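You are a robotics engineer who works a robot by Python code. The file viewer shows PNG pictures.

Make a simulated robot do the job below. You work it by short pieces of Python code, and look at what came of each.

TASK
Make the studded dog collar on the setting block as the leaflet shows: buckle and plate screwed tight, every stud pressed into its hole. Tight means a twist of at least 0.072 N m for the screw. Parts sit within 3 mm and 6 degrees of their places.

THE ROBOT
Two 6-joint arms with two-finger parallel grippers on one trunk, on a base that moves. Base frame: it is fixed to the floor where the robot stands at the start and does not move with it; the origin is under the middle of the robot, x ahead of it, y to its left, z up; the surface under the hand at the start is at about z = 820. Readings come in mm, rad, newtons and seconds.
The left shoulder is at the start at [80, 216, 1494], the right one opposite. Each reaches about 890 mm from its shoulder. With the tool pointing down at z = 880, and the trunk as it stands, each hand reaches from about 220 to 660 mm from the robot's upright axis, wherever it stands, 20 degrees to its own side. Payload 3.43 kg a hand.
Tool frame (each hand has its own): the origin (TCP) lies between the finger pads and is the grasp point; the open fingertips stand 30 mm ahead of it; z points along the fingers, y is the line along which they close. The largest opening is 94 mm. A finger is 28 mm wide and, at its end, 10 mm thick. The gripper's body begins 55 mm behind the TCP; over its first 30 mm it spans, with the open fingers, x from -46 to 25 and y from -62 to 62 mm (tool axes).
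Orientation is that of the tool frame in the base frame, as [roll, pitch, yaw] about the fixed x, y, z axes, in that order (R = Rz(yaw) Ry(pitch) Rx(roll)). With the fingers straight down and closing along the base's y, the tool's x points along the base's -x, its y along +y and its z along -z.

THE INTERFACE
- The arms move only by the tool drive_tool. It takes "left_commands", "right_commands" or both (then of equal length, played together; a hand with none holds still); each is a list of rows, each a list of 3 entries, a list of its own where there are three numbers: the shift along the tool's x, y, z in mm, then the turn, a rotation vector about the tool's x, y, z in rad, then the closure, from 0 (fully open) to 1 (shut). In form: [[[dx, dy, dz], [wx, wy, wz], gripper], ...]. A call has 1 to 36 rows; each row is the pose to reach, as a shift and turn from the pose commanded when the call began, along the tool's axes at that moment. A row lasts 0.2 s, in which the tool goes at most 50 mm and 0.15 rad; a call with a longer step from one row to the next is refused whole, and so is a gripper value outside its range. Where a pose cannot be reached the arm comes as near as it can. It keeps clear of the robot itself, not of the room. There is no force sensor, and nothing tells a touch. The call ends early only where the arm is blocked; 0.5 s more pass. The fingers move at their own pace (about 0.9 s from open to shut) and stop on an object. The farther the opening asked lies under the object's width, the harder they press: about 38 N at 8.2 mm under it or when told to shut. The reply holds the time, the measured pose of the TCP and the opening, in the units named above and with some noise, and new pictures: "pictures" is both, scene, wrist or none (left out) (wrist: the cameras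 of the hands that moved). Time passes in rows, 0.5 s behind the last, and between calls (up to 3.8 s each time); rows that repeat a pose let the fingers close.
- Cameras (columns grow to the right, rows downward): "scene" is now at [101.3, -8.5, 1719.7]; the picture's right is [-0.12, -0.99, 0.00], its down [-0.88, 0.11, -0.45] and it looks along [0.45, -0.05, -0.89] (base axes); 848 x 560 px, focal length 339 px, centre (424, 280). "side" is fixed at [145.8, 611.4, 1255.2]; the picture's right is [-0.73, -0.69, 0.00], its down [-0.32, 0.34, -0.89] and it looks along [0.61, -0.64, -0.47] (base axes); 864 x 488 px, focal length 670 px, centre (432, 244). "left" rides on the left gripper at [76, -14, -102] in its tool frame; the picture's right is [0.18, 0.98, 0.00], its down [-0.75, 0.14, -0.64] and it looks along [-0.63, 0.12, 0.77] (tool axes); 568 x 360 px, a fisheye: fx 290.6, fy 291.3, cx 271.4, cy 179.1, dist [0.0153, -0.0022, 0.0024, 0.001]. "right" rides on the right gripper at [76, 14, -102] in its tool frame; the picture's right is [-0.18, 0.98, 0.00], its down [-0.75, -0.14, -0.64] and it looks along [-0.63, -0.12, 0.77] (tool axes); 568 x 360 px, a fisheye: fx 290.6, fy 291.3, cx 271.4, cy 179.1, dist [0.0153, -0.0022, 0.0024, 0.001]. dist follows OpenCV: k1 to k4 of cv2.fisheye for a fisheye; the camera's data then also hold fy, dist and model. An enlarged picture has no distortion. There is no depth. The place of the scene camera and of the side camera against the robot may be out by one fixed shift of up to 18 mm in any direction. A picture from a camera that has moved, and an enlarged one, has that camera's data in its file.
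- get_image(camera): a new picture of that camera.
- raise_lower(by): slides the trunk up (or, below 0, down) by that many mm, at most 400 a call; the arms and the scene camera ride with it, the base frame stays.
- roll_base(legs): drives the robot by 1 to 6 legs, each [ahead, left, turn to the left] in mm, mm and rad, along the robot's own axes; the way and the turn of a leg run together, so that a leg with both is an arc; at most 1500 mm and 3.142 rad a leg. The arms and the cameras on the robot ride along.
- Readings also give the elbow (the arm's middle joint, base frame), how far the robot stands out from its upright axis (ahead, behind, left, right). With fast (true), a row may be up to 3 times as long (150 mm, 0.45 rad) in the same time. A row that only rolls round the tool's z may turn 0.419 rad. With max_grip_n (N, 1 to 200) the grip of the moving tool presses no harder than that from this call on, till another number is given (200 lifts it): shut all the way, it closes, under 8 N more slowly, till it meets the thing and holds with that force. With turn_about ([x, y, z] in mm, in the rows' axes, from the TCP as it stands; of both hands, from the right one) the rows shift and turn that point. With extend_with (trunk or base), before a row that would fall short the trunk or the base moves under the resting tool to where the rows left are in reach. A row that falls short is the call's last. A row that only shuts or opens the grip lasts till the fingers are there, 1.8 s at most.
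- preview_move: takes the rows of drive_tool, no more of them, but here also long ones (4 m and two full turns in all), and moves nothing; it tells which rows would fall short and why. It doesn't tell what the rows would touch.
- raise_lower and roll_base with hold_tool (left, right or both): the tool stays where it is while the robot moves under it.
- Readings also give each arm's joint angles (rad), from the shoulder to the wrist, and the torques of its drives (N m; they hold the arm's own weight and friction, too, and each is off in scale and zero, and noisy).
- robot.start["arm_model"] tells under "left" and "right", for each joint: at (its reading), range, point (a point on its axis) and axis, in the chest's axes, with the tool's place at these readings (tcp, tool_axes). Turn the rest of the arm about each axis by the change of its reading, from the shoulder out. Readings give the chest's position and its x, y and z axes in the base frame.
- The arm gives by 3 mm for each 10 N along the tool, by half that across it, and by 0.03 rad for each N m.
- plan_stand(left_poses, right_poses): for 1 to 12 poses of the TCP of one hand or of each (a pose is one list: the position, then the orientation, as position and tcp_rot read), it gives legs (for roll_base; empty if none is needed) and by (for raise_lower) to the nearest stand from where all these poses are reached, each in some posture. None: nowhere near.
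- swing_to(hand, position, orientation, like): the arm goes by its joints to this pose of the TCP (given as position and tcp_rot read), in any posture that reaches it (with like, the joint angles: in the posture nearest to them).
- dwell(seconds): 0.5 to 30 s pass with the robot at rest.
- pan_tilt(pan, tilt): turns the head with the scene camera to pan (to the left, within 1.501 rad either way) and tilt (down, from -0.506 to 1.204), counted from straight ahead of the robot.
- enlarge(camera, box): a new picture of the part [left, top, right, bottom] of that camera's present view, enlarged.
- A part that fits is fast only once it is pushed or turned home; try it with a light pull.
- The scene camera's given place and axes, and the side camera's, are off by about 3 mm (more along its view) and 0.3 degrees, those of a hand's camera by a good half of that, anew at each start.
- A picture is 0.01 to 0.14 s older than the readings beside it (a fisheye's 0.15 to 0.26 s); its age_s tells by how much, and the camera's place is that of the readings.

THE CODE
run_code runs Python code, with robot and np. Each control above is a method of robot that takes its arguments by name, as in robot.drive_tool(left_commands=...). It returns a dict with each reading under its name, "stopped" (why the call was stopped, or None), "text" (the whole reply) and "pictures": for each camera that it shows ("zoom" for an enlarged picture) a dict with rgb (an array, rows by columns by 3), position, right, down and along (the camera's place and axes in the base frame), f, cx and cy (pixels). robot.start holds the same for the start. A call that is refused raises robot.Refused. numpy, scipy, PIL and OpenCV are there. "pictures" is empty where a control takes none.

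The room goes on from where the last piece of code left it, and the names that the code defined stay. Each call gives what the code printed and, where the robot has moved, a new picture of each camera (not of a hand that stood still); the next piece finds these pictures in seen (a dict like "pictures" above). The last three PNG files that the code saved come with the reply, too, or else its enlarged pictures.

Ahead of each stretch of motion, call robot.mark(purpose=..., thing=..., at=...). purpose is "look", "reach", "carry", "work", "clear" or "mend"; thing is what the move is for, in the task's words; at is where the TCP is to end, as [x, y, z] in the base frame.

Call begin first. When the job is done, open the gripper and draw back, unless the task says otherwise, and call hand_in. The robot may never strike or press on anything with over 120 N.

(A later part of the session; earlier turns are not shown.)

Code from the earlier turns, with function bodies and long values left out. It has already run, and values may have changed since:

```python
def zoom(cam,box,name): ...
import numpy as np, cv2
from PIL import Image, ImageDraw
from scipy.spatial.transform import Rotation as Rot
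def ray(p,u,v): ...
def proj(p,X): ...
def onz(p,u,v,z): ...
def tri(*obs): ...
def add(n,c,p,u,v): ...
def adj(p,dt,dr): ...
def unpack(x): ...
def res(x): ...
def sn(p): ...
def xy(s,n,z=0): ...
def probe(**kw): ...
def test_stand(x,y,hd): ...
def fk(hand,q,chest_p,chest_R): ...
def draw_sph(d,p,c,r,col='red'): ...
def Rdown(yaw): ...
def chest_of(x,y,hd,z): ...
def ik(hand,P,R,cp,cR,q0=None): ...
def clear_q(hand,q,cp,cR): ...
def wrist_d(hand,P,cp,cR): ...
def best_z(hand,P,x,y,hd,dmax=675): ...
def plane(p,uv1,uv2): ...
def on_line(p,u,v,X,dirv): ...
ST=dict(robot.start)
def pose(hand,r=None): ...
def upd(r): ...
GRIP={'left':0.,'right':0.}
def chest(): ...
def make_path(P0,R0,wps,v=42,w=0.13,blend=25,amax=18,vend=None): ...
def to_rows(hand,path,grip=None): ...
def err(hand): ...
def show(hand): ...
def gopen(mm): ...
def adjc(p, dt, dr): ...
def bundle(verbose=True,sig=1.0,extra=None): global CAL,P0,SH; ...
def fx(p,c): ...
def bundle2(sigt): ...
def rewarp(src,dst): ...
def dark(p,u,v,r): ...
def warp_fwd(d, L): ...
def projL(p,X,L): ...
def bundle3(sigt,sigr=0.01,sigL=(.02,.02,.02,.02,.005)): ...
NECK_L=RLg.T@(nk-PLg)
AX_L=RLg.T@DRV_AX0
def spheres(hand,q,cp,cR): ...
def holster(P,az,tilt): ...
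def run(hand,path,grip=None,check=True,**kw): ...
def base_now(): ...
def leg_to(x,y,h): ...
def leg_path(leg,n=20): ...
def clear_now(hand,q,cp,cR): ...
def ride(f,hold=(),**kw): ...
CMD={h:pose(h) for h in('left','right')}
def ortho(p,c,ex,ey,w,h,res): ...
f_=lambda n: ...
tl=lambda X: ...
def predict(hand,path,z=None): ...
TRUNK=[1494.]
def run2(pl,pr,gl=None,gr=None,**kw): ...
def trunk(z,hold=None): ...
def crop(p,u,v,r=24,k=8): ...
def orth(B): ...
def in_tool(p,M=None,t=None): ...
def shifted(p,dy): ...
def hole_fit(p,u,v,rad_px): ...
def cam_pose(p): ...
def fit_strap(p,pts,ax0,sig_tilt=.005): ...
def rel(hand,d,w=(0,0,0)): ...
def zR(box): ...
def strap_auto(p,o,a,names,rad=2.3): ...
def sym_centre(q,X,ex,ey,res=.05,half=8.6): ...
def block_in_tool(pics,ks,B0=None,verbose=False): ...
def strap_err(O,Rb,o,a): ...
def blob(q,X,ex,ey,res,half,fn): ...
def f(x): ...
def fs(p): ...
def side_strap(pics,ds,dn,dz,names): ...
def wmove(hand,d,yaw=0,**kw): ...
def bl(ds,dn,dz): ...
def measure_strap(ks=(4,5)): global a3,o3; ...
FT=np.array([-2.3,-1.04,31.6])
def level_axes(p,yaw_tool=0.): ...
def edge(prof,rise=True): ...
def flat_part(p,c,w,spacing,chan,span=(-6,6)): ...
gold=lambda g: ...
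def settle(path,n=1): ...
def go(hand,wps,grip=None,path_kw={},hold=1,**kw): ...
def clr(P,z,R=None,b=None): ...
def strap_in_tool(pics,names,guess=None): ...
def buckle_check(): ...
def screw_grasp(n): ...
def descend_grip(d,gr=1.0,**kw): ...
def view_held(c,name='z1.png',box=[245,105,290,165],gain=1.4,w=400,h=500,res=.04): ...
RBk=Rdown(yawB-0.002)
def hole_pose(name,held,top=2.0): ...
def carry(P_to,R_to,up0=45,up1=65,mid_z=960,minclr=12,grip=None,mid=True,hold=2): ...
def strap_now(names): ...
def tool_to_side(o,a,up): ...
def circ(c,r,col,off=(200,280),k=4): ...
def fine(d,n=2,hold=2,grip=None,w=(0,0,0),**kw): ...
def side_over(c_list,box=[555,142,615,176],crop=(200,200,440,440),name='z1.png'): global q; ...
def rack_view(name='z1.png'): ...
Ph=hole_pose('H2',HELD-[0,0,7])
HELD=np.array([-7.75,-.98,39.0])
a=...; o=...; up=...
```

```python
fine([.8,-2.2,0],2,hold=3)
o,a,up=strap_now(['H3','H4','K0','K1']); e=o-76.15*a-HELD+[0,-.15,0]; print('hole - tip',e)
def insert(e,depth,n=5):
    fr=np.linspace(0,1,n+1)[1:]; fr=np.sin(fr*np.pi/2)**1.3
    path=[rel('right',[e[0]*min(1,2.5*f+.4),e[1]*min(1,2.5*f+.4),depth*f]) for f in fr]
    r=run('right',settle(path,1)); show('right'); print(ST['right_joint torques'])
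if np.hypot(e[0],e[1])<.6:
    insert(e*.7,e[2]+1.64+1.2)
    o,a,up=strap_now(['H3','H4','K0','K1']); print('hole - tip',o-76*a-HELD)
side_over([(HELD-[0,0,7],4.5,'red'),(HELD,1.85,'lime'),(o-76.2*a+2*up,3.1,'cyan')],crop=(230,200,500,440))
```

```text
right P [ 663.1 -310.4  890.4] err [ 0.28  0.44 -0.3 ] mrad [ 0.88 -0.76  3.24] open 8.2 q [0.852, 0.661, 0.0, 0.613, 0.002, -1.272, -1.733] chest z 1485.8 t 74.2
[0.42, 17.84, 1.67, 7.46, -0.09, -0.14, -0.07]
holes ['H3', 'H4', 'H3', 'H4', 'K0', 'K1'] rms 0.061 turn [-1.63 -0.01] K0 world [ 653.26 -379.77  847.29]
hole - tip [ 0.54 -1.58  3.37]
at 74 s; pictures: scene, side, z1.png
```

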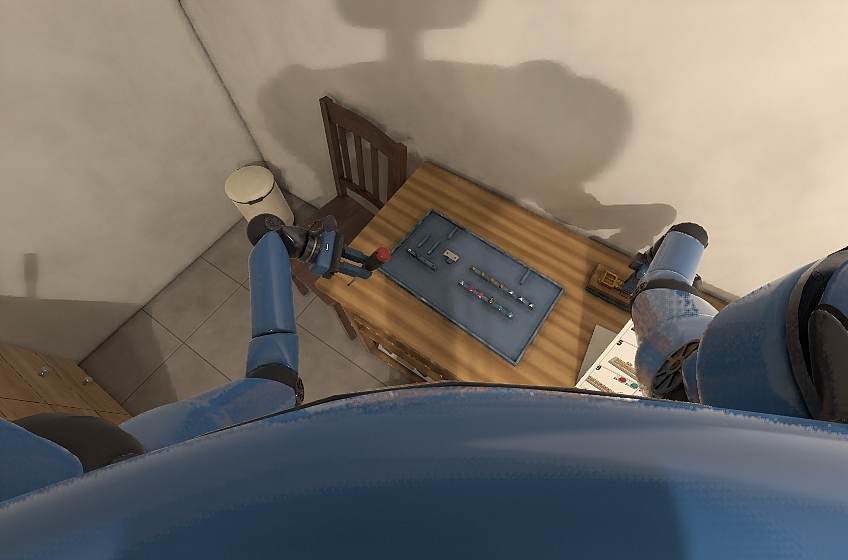

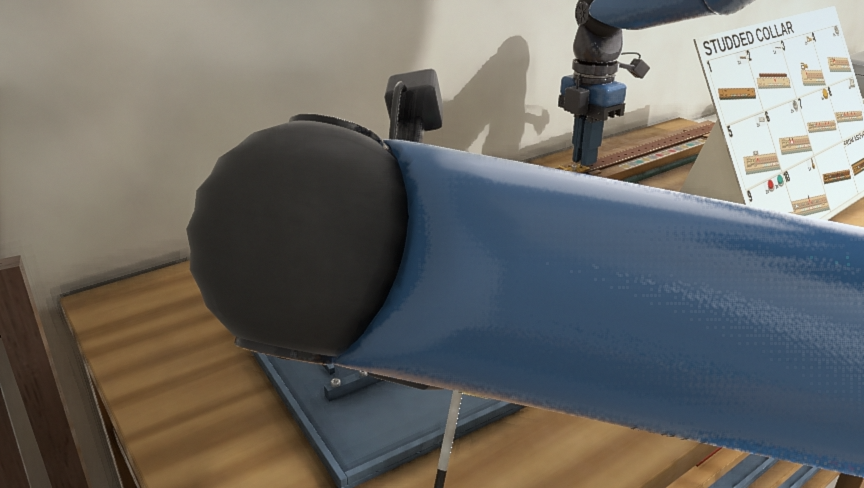

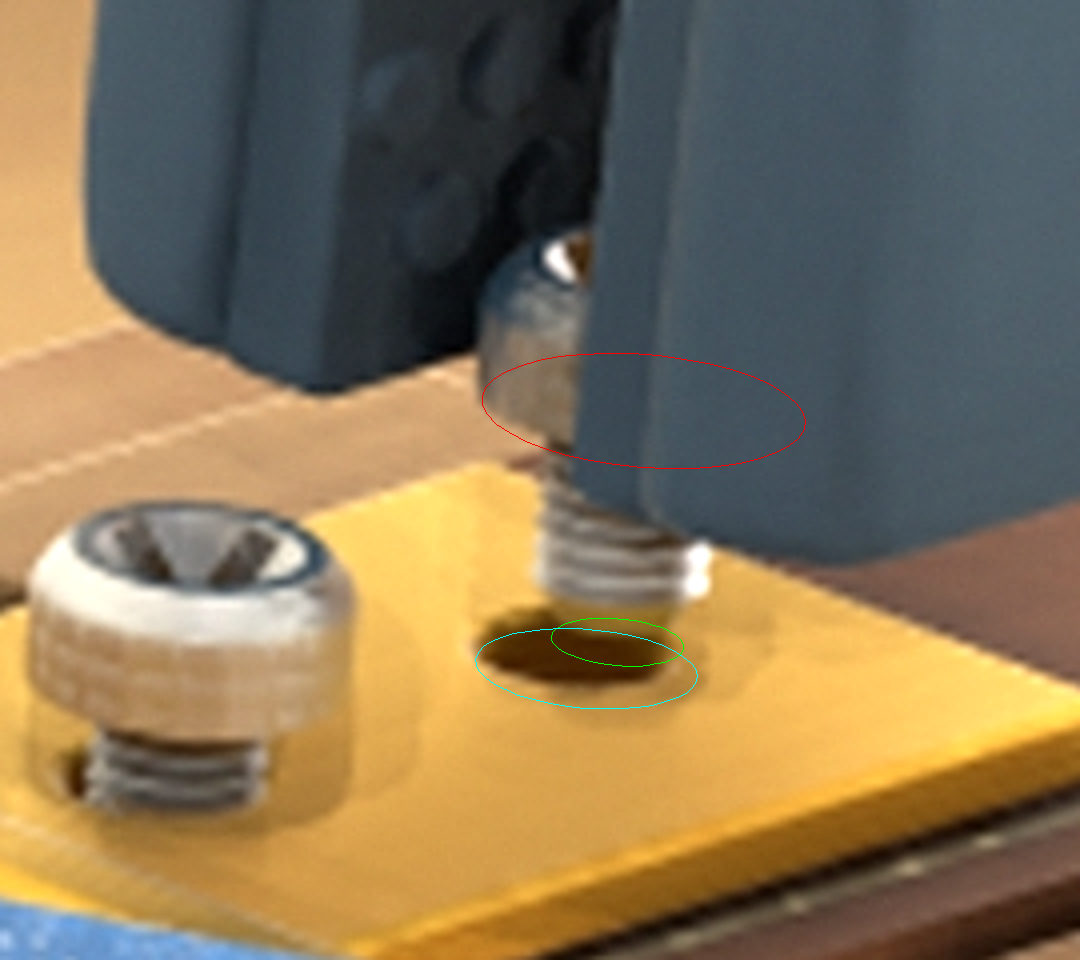

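```python
HIST=[]
def cam_now():
    p=robot.get_image(camera='right')['pictures']['right']; P,R=cam_pose(p); e=CMD['right'][1].T@(P-CMD['right'][0]); HIST.append((ST['time'],e,P))
    print('cam - cmd (tool)',e,'turn',Rot.from_matrix(CMD['right'][1].T@R).as_rotvec()*1000); return P,R
cam_now()
fine([.5,-1.5,0],1,hold=3); cam_now()
o,a,up=strap_now(['H3','H4','K0','K1']); e=o-76.15*a-HELD+[0,-.15,0]; print('hole - tip',e)
if np.hypot(e[0],e[1])<.6:
    insert(e*.7,e[2]+1.64+1.2); cam_now()
    o,a,up=strap_now(['H3','H4','K0','K1']); print('hole - tip',o-76*a-HELD)
side_over([(HELD-[0,0,7],4.5,'red'),(HELD,1.85,'lime'),(o-76.2*a+2*up,3.1,'cyan')],crop=(230,200,500,440))
```

```text
cam - cmd (tool) [ 0.59 -0.23  1.03] turn [ 0.82  0.59 -3.33]
right P [ 664.9 -312.1  889.4] err [ 0.69 -0.51 -1.3 ] mrad [ 0.88 -0.76  3.24] open 8.2 q [0.853, 0.672, 0.0, 0.59, 0.002, -1.26, -1.733] chest z 1485.8 t 75.1
[0.34, 17.89, 1.74, 7.39, -0.06, -0.14, -0.05]
cam - cmd (tool) [ 0.48 -0.25  1.57] turn [ 1.27 -0.19 -2.46]
holes ['H3', 'H4', 'H3', 'H4', 'K0', 'K1'] rms 0.059 turn [-2.55 -0.23] K0 world [ 652.85 -379.13  847.78]
hole - tip [-0.39  0.4   2.33]
right P [ 663.7 -312.7  884.1] err [-0.28 -1.43 -1.43] mrad [ 2.85 -1.11  3.23] open 8.2 q [0.853, 0.686, 0.0, 0.546, 0.002, -1.232, -1.735] chest z 1485.8 t 76.4
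[0.04, 18.06, 1.71, 7.16, -0.1, 0.05, 0.03]
cam - cmd (tool) [0.58 0.2  0.19] turn [ 0.71 -0.33 -1.58]
holes ['H3', 'H4', 'H3', 'H4', 'K0', 'K1'] rms 0.073 turn [-2.51 -0.3 ] K0 world [ 652.66 -379.17  848.04]
hole - tip [ 0.02 -0.01 -1.73]
at 76 s; pictures: scene, right, side, z1.png
```

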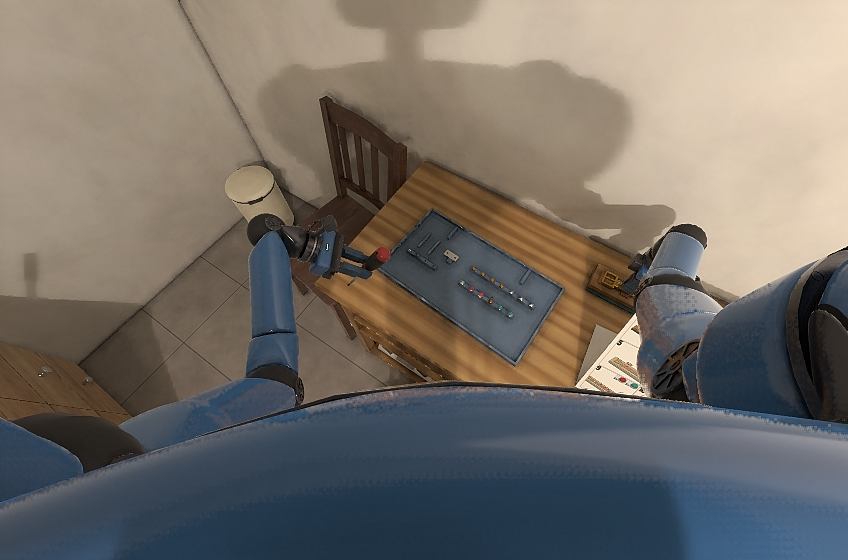

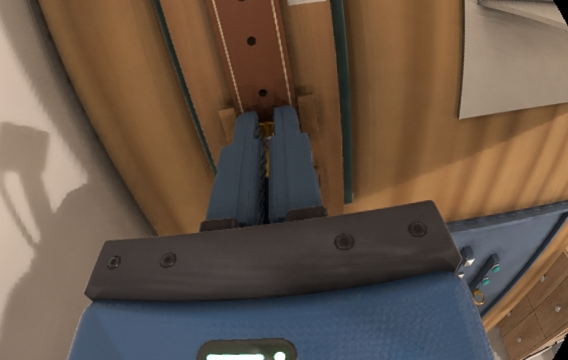

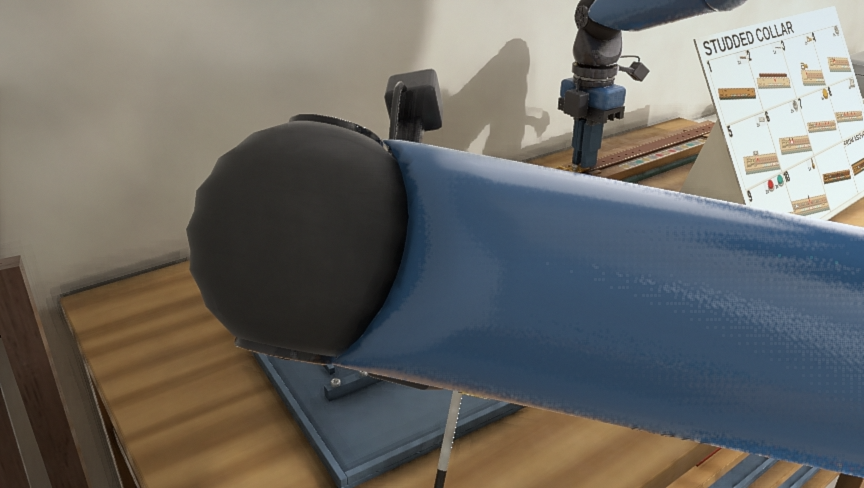

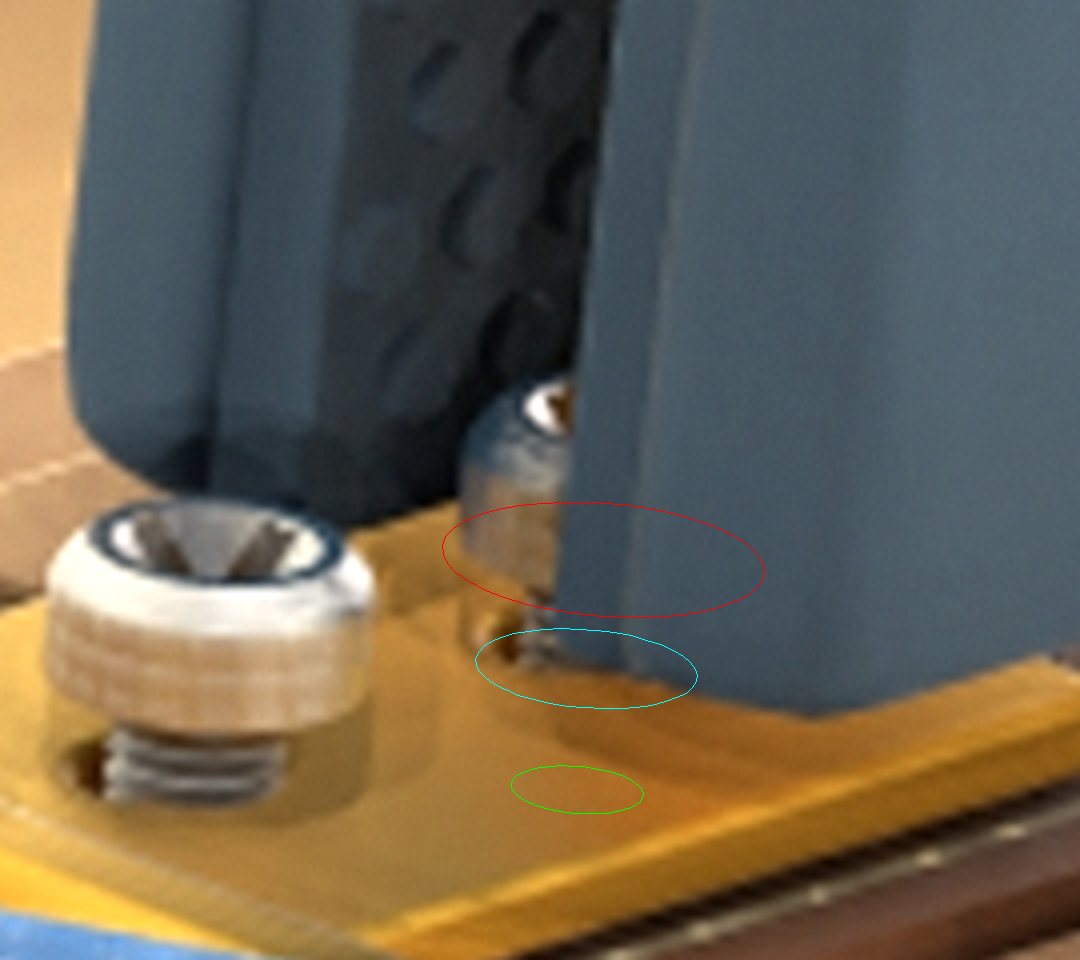

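```python
pl=robot.get_image(camera='left')['pictures']['left']
PLt,RLt=pose('left'); print(PLt,CMD['left'][0])
neckW=PLt+RLt@NECK_L; eW=RLt@AX_L; print(neckW,eW)
zs=zoom('side',[400,380,520,488],'z1.png'); zc=zoom('scene',[330,235,410,288],'z2.png')
for n,t in(('tip',102),('bit',85.3),('neck',0),('butt',-106)): print(n,proj(fx(zs,'side'),neckW+t*eW),proj(fx(zc,'scene'),neckW+t*eW))
xr=np.cross(RLt[:,1],eW); xr/=np.linalg.norm(xr); RH=np.c_[xr,np.cross(eW,xr),eW]
# finger middle on the handle's axis, fingertips at t=-48
PH=neckW-48*eW-RH@FT; print(PH)
P=CMD['right'][0]
pre=PH-(106-48+18)*eW
wps=[(P+[0,0,70],None),(xy(0,660,1000),None),(pre-35*eW+[40,-70,-10],RH),(pre,None)]
path=make_path(*CMD['right'],wps,blend=40,amax=14,vend=6); pr,qq=predict('right',path); print(len(path),pr,qq)
cpn,cRn=chest_of(*base_now(),TRUNK[0]); cl_,rl_=spheres('left',ST['left_joint angles'],cpn,cRn); q_=np.array(ST['right_joint angles'])
for P_,R_ in path:
    q_,e_=ik('right',P_,R_,cpn,cRn,q_); c_,r_=spheres('right',q_,cpn,cRn); print(round((np.linalg.norm(c_[:,None]-cl_,axis=2)-r_[:,None]-rl_).min()),round(q_[5],2),end=' | ')
print(robot.preview_move(right_commands=to_rows('right',path))['text'])
```

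```text
[ 355.3  345.  1026.7] [ 355.  345. 1026.]
[359.36 337.36 999.97] [-0.21  0.53 -0.82]
tip [326.87 520.92] [180.87 539.32]
bit [352.6  400.15] [208.79 515.18]
neck [ 481.36 -204.01] [364.59 380.48]
butt [ 635.29 -926.34] [595.23 181.07]
[ 376.01  292.91 1063.92]
23 [(21, np.float64(0.0), np.float64(0.65)), (26, np.float64(0.0), np.float64(0.8)), (35, np.float64(0.0), np.float64(0.99)), (43, np.float64(0.0), np.float64(1.13)), (57, np.float64(0.0), np.float64(1.22)), (77, np.float64(0.0), np.float64(1.28)), (100, np.float64(0.0), np.float64(1.34)), (113, np.float64(0.0), np.float64(1.41)), (117, np.float64(0.0), np.float64(1.52)), (124, np.float64(0.0), np.float64(1.62)), (138, np.float64(0.0), np.float64(1.71)), (155, np.float64(7.0), np.float64(1.79)), (176, np.float64(13.4), np.float64(1.85)), (200, np.float64(16.6), np.float64(1.91)), (220, np.float64(16.8), np.float64(1.96)), (233, np.float64(14.2), np.float64(1.99)), (244, np.float64(7.7), np.float64(2.02)), (250, np.float64(0.0), np.float64(2.02)), (257, np.float64(0.0), np.float64(2.0)), (262, np.float64(0.0), np.float64(1.98)), (266, np.float64(0.0), np.float64(1.96)), (269, np.float64(0.0), np.float64(1.95)), (270, np.float64(0.0), np.float64(1.94))] [-0.26  0.23  0.    1.94  0.58 -1.86 -0.92]
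361 -1.3 | 359 -1.41 | 356 -1.55 | 352 -1.63 | 349 -1.68 | 345 -1.73 | 342 -1.76 | 340 -1.82 | 337 -1.88 | 335 -1.95 | 310 -2.0 | 281 -2.01 | 242 -2.01 | 203 -2.01 | 165 -2.01 | 131 -2.01 | 101 -2.01 | 76 -1.99 | 51 -1.95 | 32 -1.91 | 19 -1.88 | 12 -1.87 | 9 -1.86 | right hand would fall short: row 12, 13, 14, 15, 16, 17, 18 (row 12: joint 5 at its end (1 is at the shoulder); short by 21.0 mm and 0.035 rad; another posture of the arm reaches the last pose; with extend_with the robot looks for a place from which the rows are in reach)
at 76 s; pictures: scene, side, z1.png, z2.png
```

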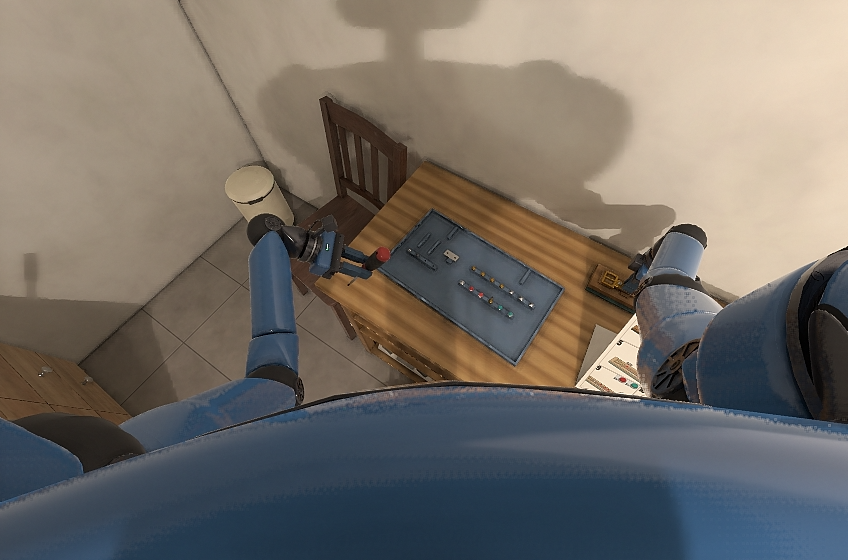

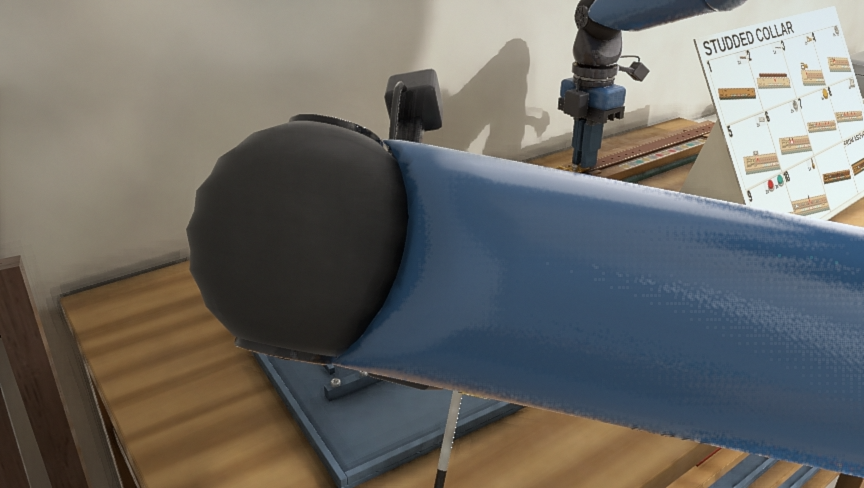

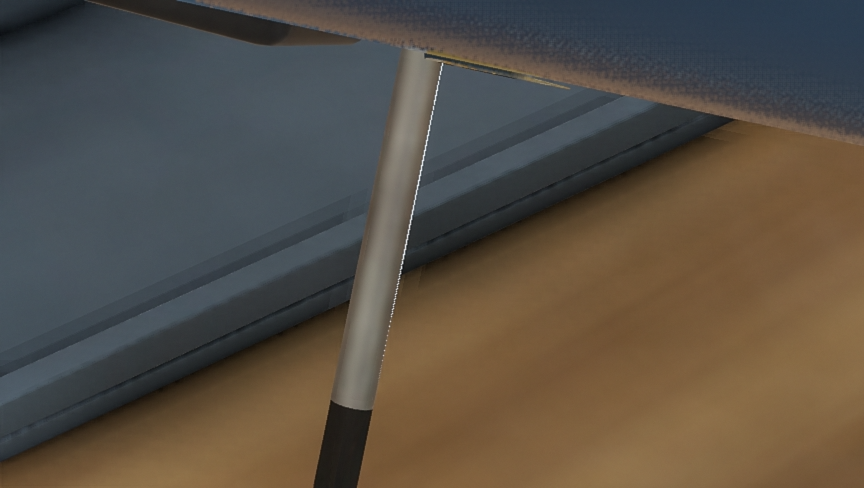

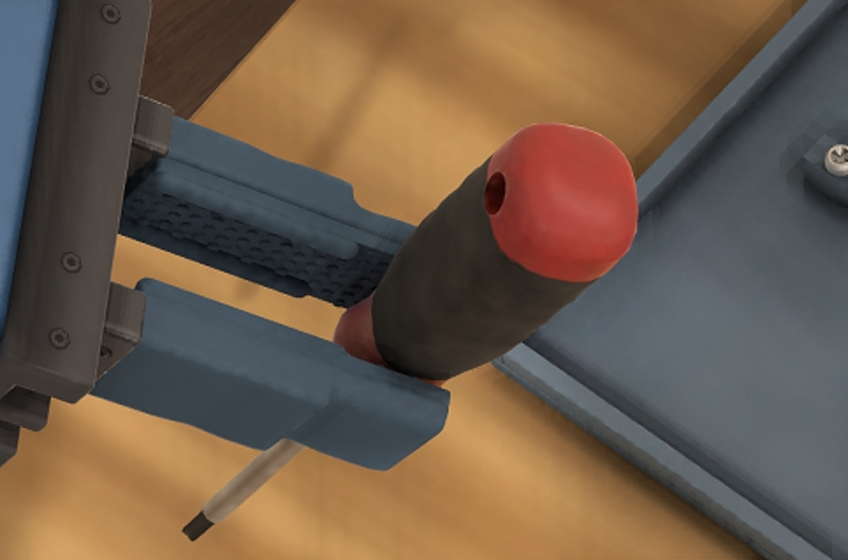

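```python
def arm_gap(path,q0=None):
    cpn,cRn=chest_of(*base_now(),TRUNK[0]); cl_,rl_=spheres('left',ST['left_joint angles'],cpn,cRn); q_=np.array(ST['right_joint angles']); o=[]
    for P_,R_ in path:
        q_,e_=ik('right',P_,R_,cpn,cRn,q_); c_,r_=spheres('right',q_,cpn,cRn); o.append((round((np.linalg.norm(c_[:,None]-cl_,axis=2)-r_[:,None]-rl_).min()),round(clear_q('right',q_,cpn,cRn)),round(float(q_[5]),2),round(float(q_[6]),2),round(float(e_),1)))
    return o
def tilt_out(R,P,ang):
    sh=np.array([150,-137.]); d=np.r_[P[:2]-sh,0]; d/=np.linalg.norm(d); return Rot.from_rotvec(np.cross(d,[0,0,1.])*ang).as_matrix()@R
M1=xy(10,660,1010); R1=tilt_out(RBk,M1,.25)
wps=[(P+[0,0,70],None),(M1,R1),(pre-30*eW+[50,-70,-25],RH),(pre,None)]
path=make_path(*CMD['right'],wps,blend=40,amax=14,vend=6); g=arm_gap(path); print(g)
print(robot.preview_move(right_commands=to_rows('right',path))['text'])
```

```text
[(361, 21, -1.3, -1.72, 0.0), (359, 26, -1.41, -1.72, 0.0), (355, 34, -1.55, -1.7, 0.0), (350, 41, -1.61, -1.64, 0.0), (345, 56, -1.63, -1.56, 0.0), (341, 79, -1.63, -1.49, 0.0), (338, 83, -1.64, -1.41, 0.0), (335, 90, -1.69, -1.38, 0.0), (333, 100, -1.77, -1.37, 0.0), (321, 117, -1.84, -1.35, 0.0), (293, 137, -1.9, -1.33, 0.0), (261, 162, -1.94, -1.29, 0.0), (220, 188, -1.98, -1.25, 0.0), (180, 217, -2.0, -1.2, 0.0), (141, 229, -2.0, -1.15, 0.0), (105, 241, -1.99, -1.1, 0.0), (74, 249, -1.96, -1.06, 0.0), (49, 256, -1.93, -1.01, 0.0), (30, 262, -1.9, -0.97, 0.0), (18, 266, -1.88, -0.94, 0.0), (11, 269, -1.87, -0.92, 0.0), (9, 270, -1.86, -0.92, 0.0)]
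every row is in reach
at 76 s; pictures: scene, side
```

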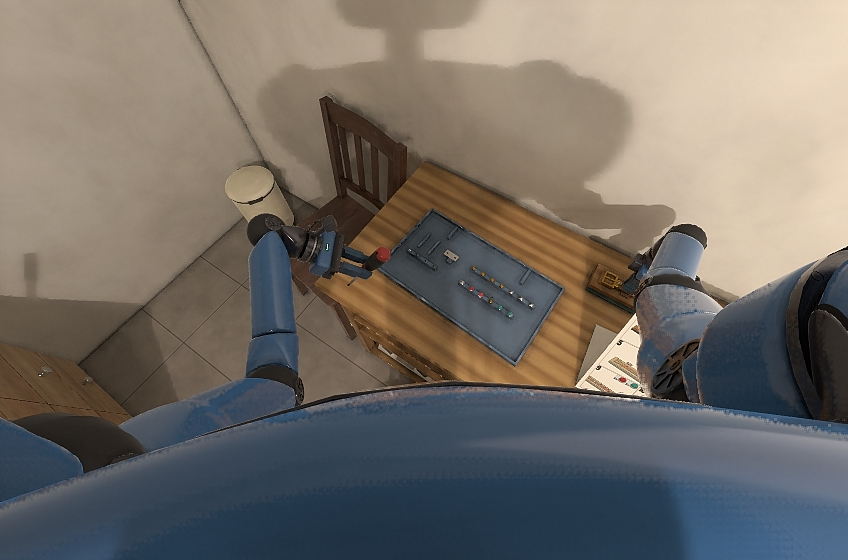

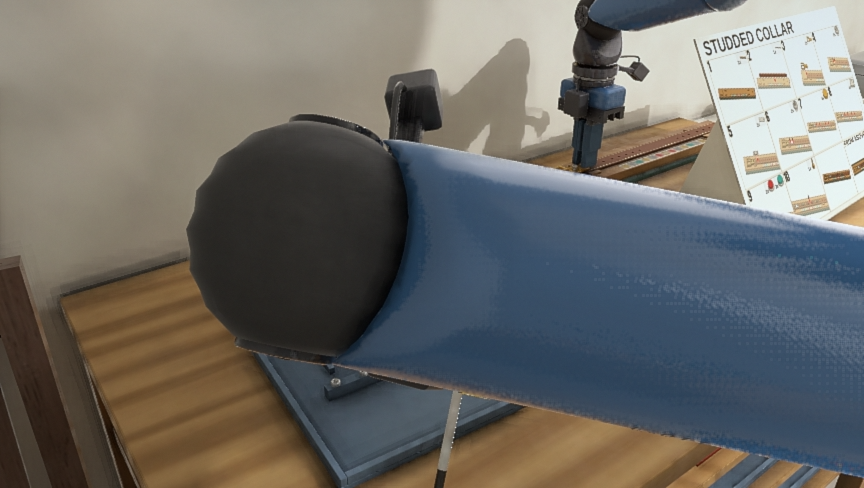

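```python
robot.mark(purpose='clear',thing='screw',at=list(CMD['right'][0]+[0,0,60]))
r=run('right',[rel('right',[0,0,-1.0])],gopen(18))
P=CMD['right'][0]; R1=tilt_out(RBk,M1,.33)
wps=[(P+[0,0,70],None),(M1,R1),(pre-30*eW+[50,-70,-25],RH),(pre,None)]
path=make_path(*CMD['right'],wps,blend=40,amax=14,vend=6); path=settle(path,2)
robot.mark(purpose='reach',thing='screwdriver',at=list(PH))
r=run('right',path,[GRIP['right']]*4+[gopen(52)]*(len(path)-4)); show('right'); upd(robot.dwell(seconds=.5)); cam_now()
p=zR([190,0,340,170]); Image.fromarray(p['rgb']).save('z1.png'); PH1=p
zc=zoom('scene',[330,225,430,291],'z2.png'); zs=zoom('side',[400,380,520,488],'z3.png')
```

```text
right P [ 393.7  252.9 1123.7] err [ 1.56  0.38 -2.54] mrad [ 2.25 -3.9  -0.83] open 52.0 q [-0.248, 0.223, 0.0, 1.957, 0.586, -1.866, -0.927] chest z 1485.8 t 82.3
cam - cmd (tool) [ 1.7  -1.28  1.11] turn [ 2.63  1.38 -0.51]
at 83 s; pictures: scene, right, side, z1.png, z2.png, z3.png
```

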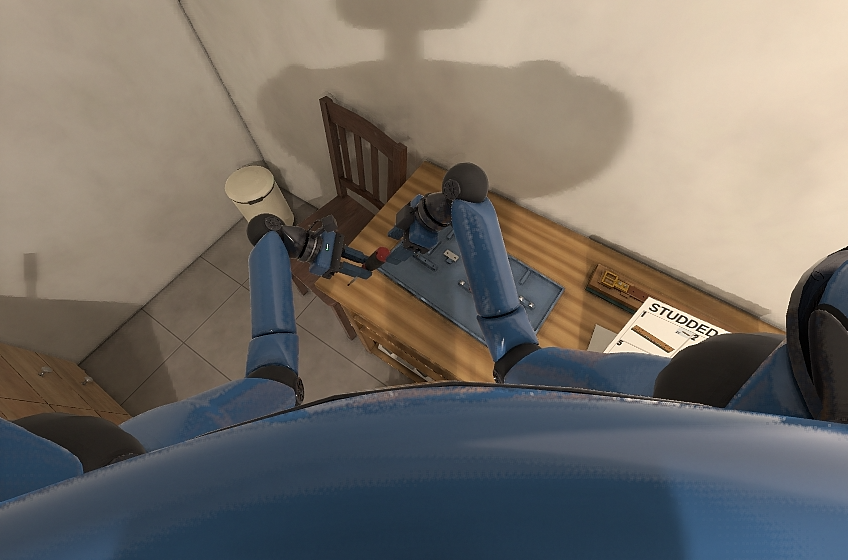

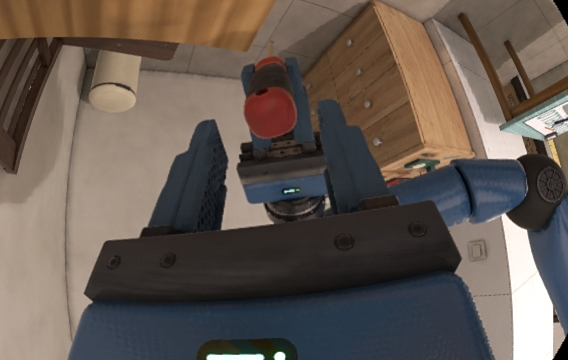

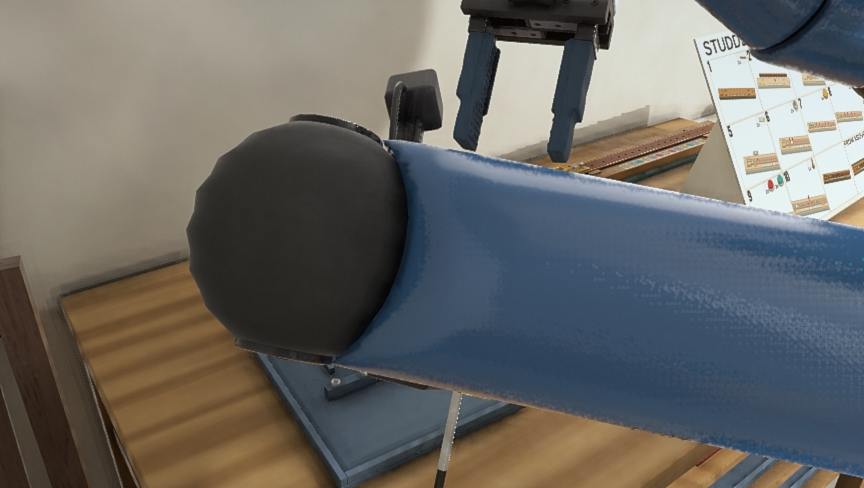

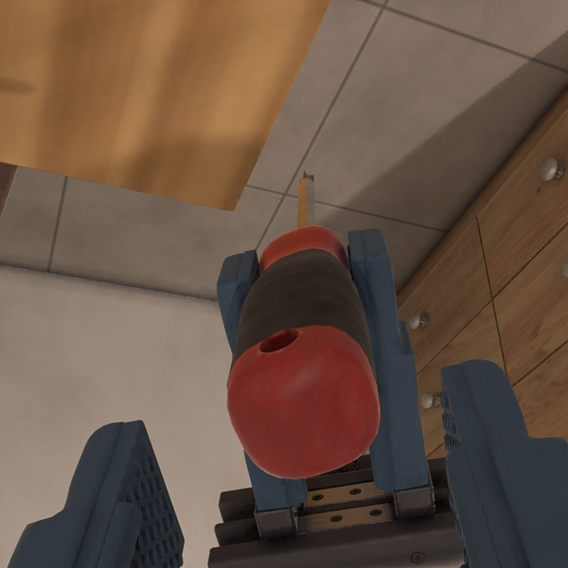

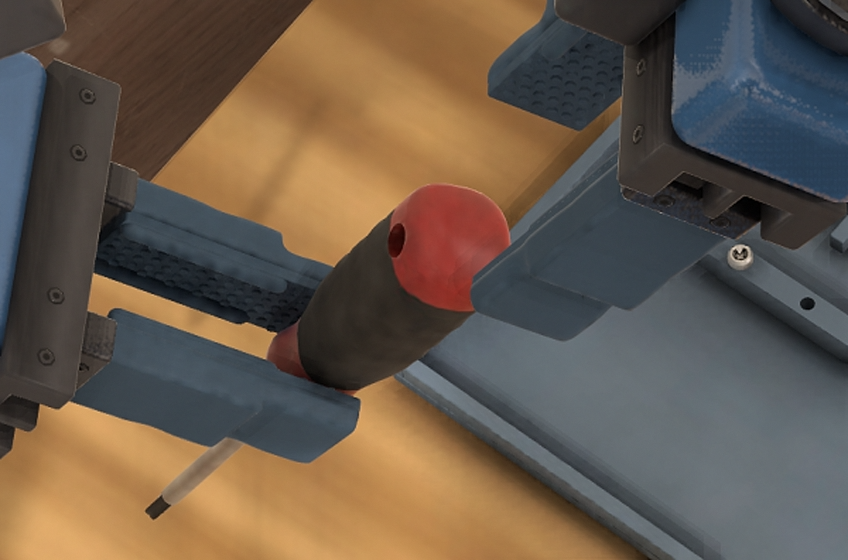

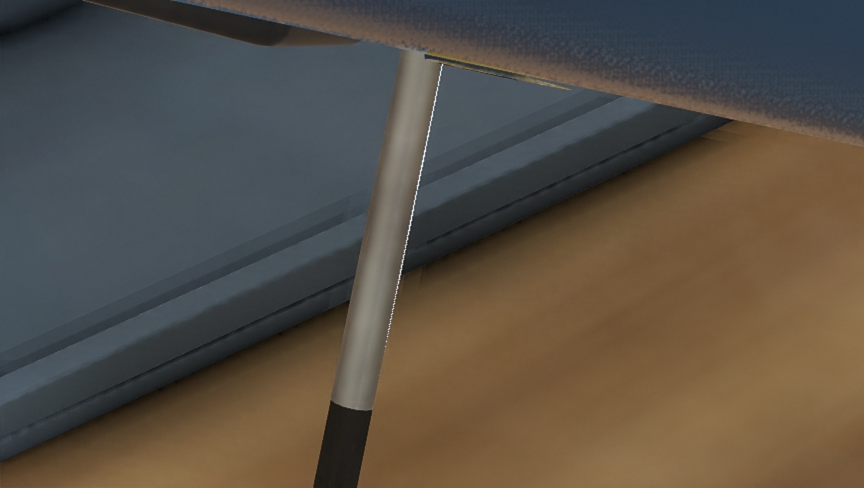

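```python
def slices(z0,name='z1.png',c=FT[:2]):
    pa=zR([225,30,320,150]); pb=zR([250,20,295,75]) if z0>100 else zR([245,35,295,100]); ims=[]
    for p,t,res in((pa,-90,.08),(pa,-10,.08),(pb,85.3,.03)):
        im=ortho(in_tool(p),np.array([c[0],c[1],z0+t]),np.array([0,1.,0]),np.array([-1.,0,0]),600,600,res); im=np.clip(im*1.6,0,255).astype(np.uint8).copy()
        cv2.drawMarker(im,(300,300),(0,255,0),cv2.MARKER_CROSS,30,1); ims.append(im)
    Image.fromarray(np.hstack(ims)).save(name)
P,R=cam_pose(PH1); print('neck by left readings',R.T@(neckW-P),R.T@eW)
slices((R.T@(neckW-P))[2])
# scene picture: tip, bit start, butt against the same frame
q=fx(zc,'scene'); print([proj(q,neckW+t*eW) for t in(102,85.3,0,-106)],[proj(q,P+R@[x,-1.04-26.5,31.6]) for x in(-15.7,11.2)])
```

```text
neck by left readings [ -4.21   0.64 154.48] [-0.  0.  1.]
[array([143.72, 517.68]), array([166.12, 498.3 ]), array([291.13, 390.18]), array([476.19, 230.1 ])] [array([476.53,  93.23]), array([567.89, 128.87])]
at 83 s; pictures: z1.png
```

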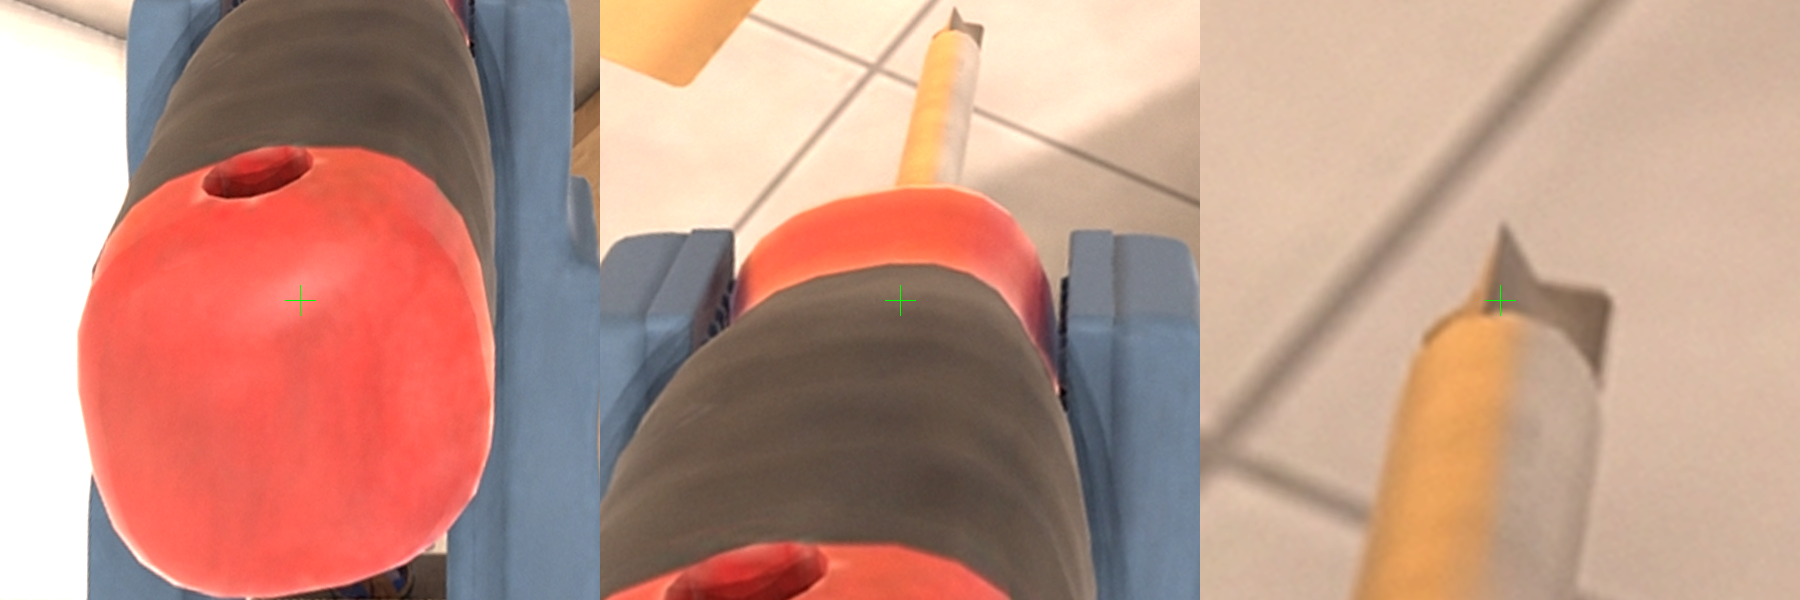

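```python
B1=(np.array([-5.4,-.68,154.48+85.3]),cam_pose(PH1))
r=go('right',[rel('right',[-4.0,-.2,15]),rel('right',[-4.0,-.2,75])],path_kw=dict(v=25,amax=10,blend=8,vend=5),hold=3); P,R=cam_now()
P1,R1_=B1[1]; bit=R.T@(P1+R1_@B1[0]-P); print('bit start predicted',bit)
slices(bit[2]-85.3)
zc=zoom('scene',[330,225,430,291],'z2.png')
```

```text
right P [ 375.8  294.7 1064.3] err [ 0.63 -0.8  -2.73] mrad [ 2.25 -3.9  -0.83] open 52.0 q [-0.349, 0.208, 0.0, 1.775, 0.531, -1.651, -0.956] chest z 1485.8 t 84.9
cam - cmd (tool) [2.05 0.71 1.42] turn [ 3.1   2.21 -3.67]
bit start predicted [ -1.78  -2.6  164.48]
at 85 s; pictures: scene, right, side, z1.png, z2.png
```

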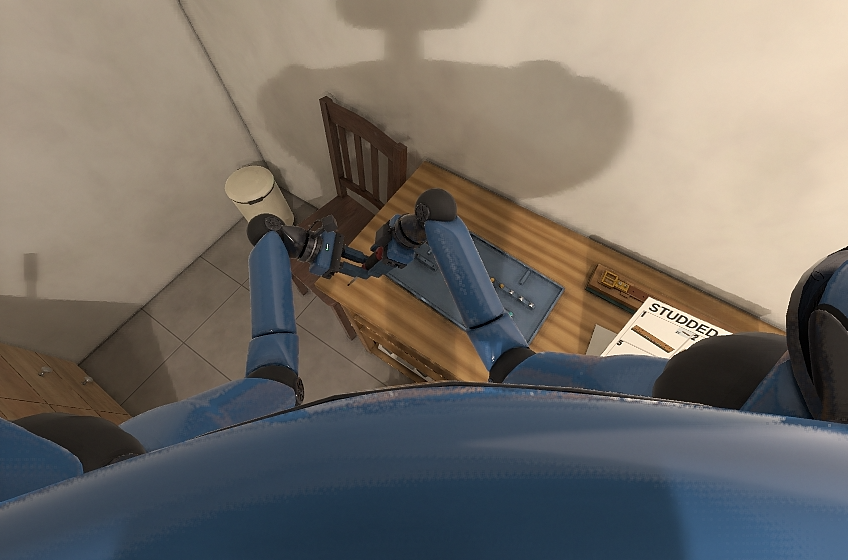

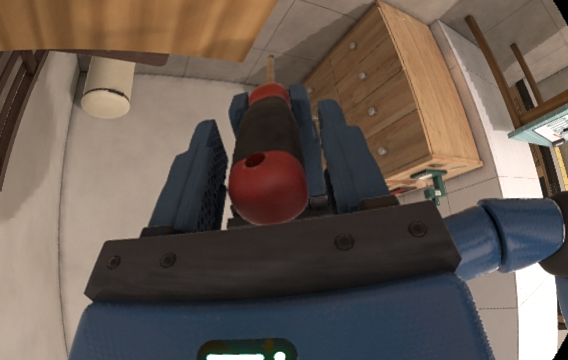

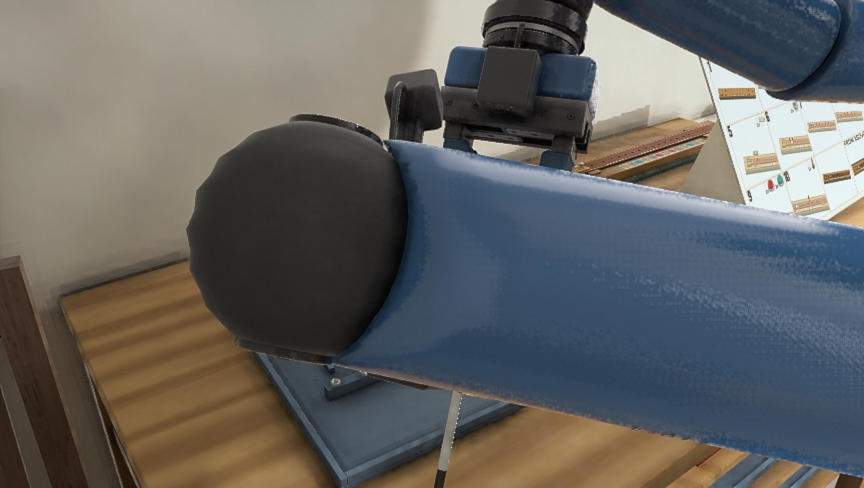

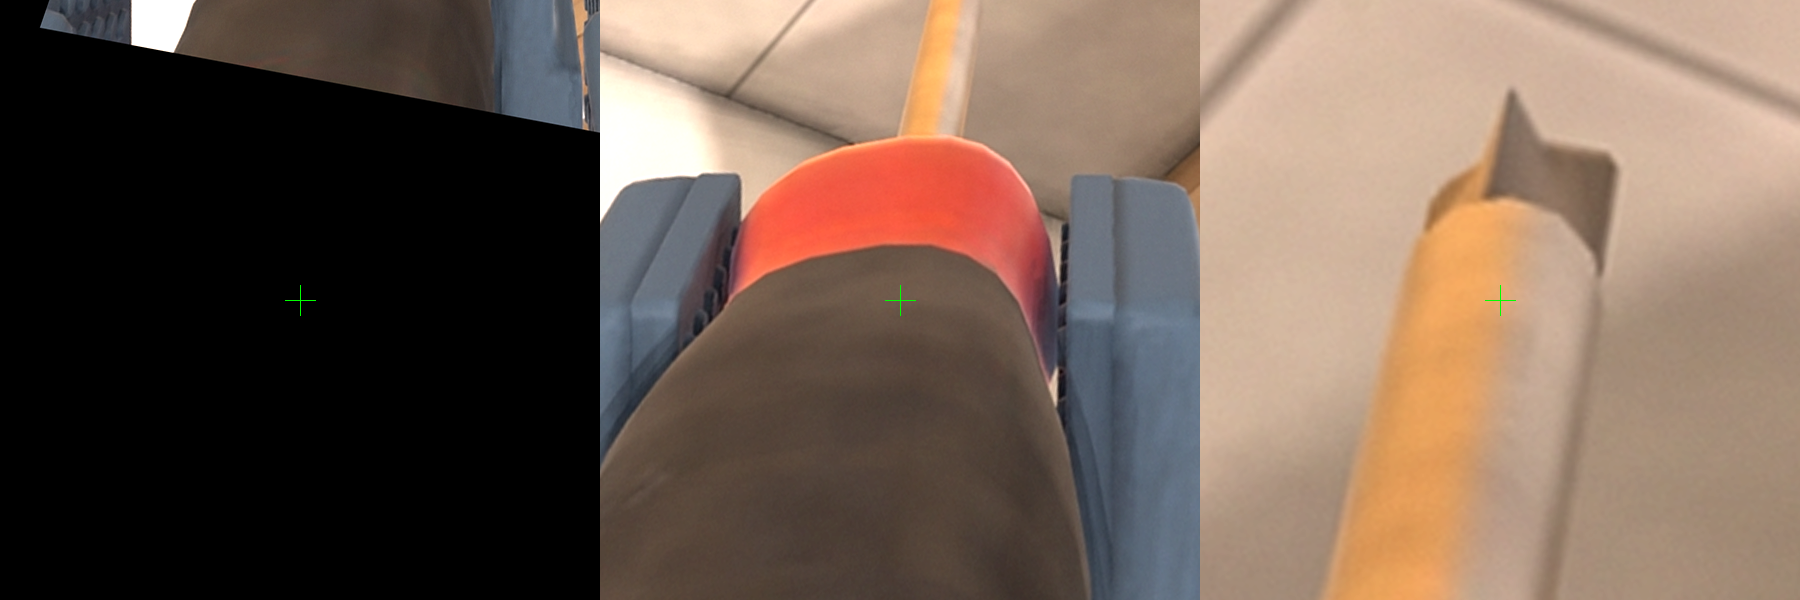

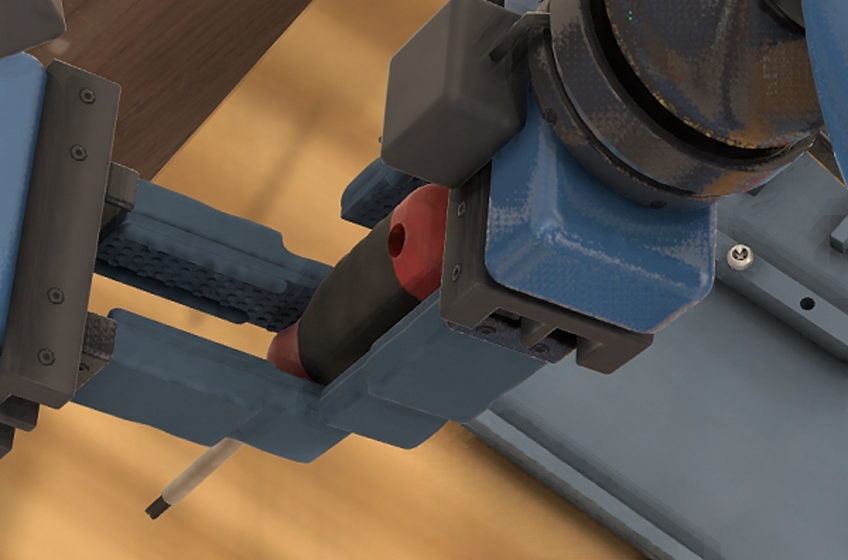

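```python
z0=bit[2]-85.3
def slices2(z0,name='z1.png',c=FT[:2]):
    pa=zR([210,70,330,235]); pb=zR([245,35,295,100]); ims=[]
    for p,t,res in((pa,-90,.1),(pa,-23,.08),(pb,85.3,.03)):
        im=ortho(in_tool(p),np.array([c[0],c[1],z0+t]),np.array([0,1.,0]),np.array([-1.,0,0]),600,600,res); im=np.clip(im*1.6,0,255).astype(np.uint8).copy()
        cv2.drawMarker(im,(300,300),(0,255,0),cv2.MARKER_CROSS,30,1); ims.append(im)
    Image.fromarray(np.hstack(ims)).save(name)
slices2(z0)
HAND_IN=(CMD['right'][0].copy(),CMD['right'][1].copy(),cam_pose(robot.get_image(camera='right')['pictures']['right']))
r=run('right',[CMD['right']],1.0); show('right'); cam_now()
slices2(z0,'z2.png')
```

```text
right P [ 375.8  294.8 1064.6] err [ 0.63 -0.7  -2.43] mrad [ 1.02 -6.17 -1.97] open 32.9 q [-0.349, 0.208, 0.0, 1.777, 0.529, -1.649, -0.955] chest z 1485.8 t 86.3
cam - cmd (tool) [ 1.79  0.77 -0.14] turn [ 5.7   1.34 -1.58]
at 86 s; pictures: scene, right, side, z1.png, z2.png
```

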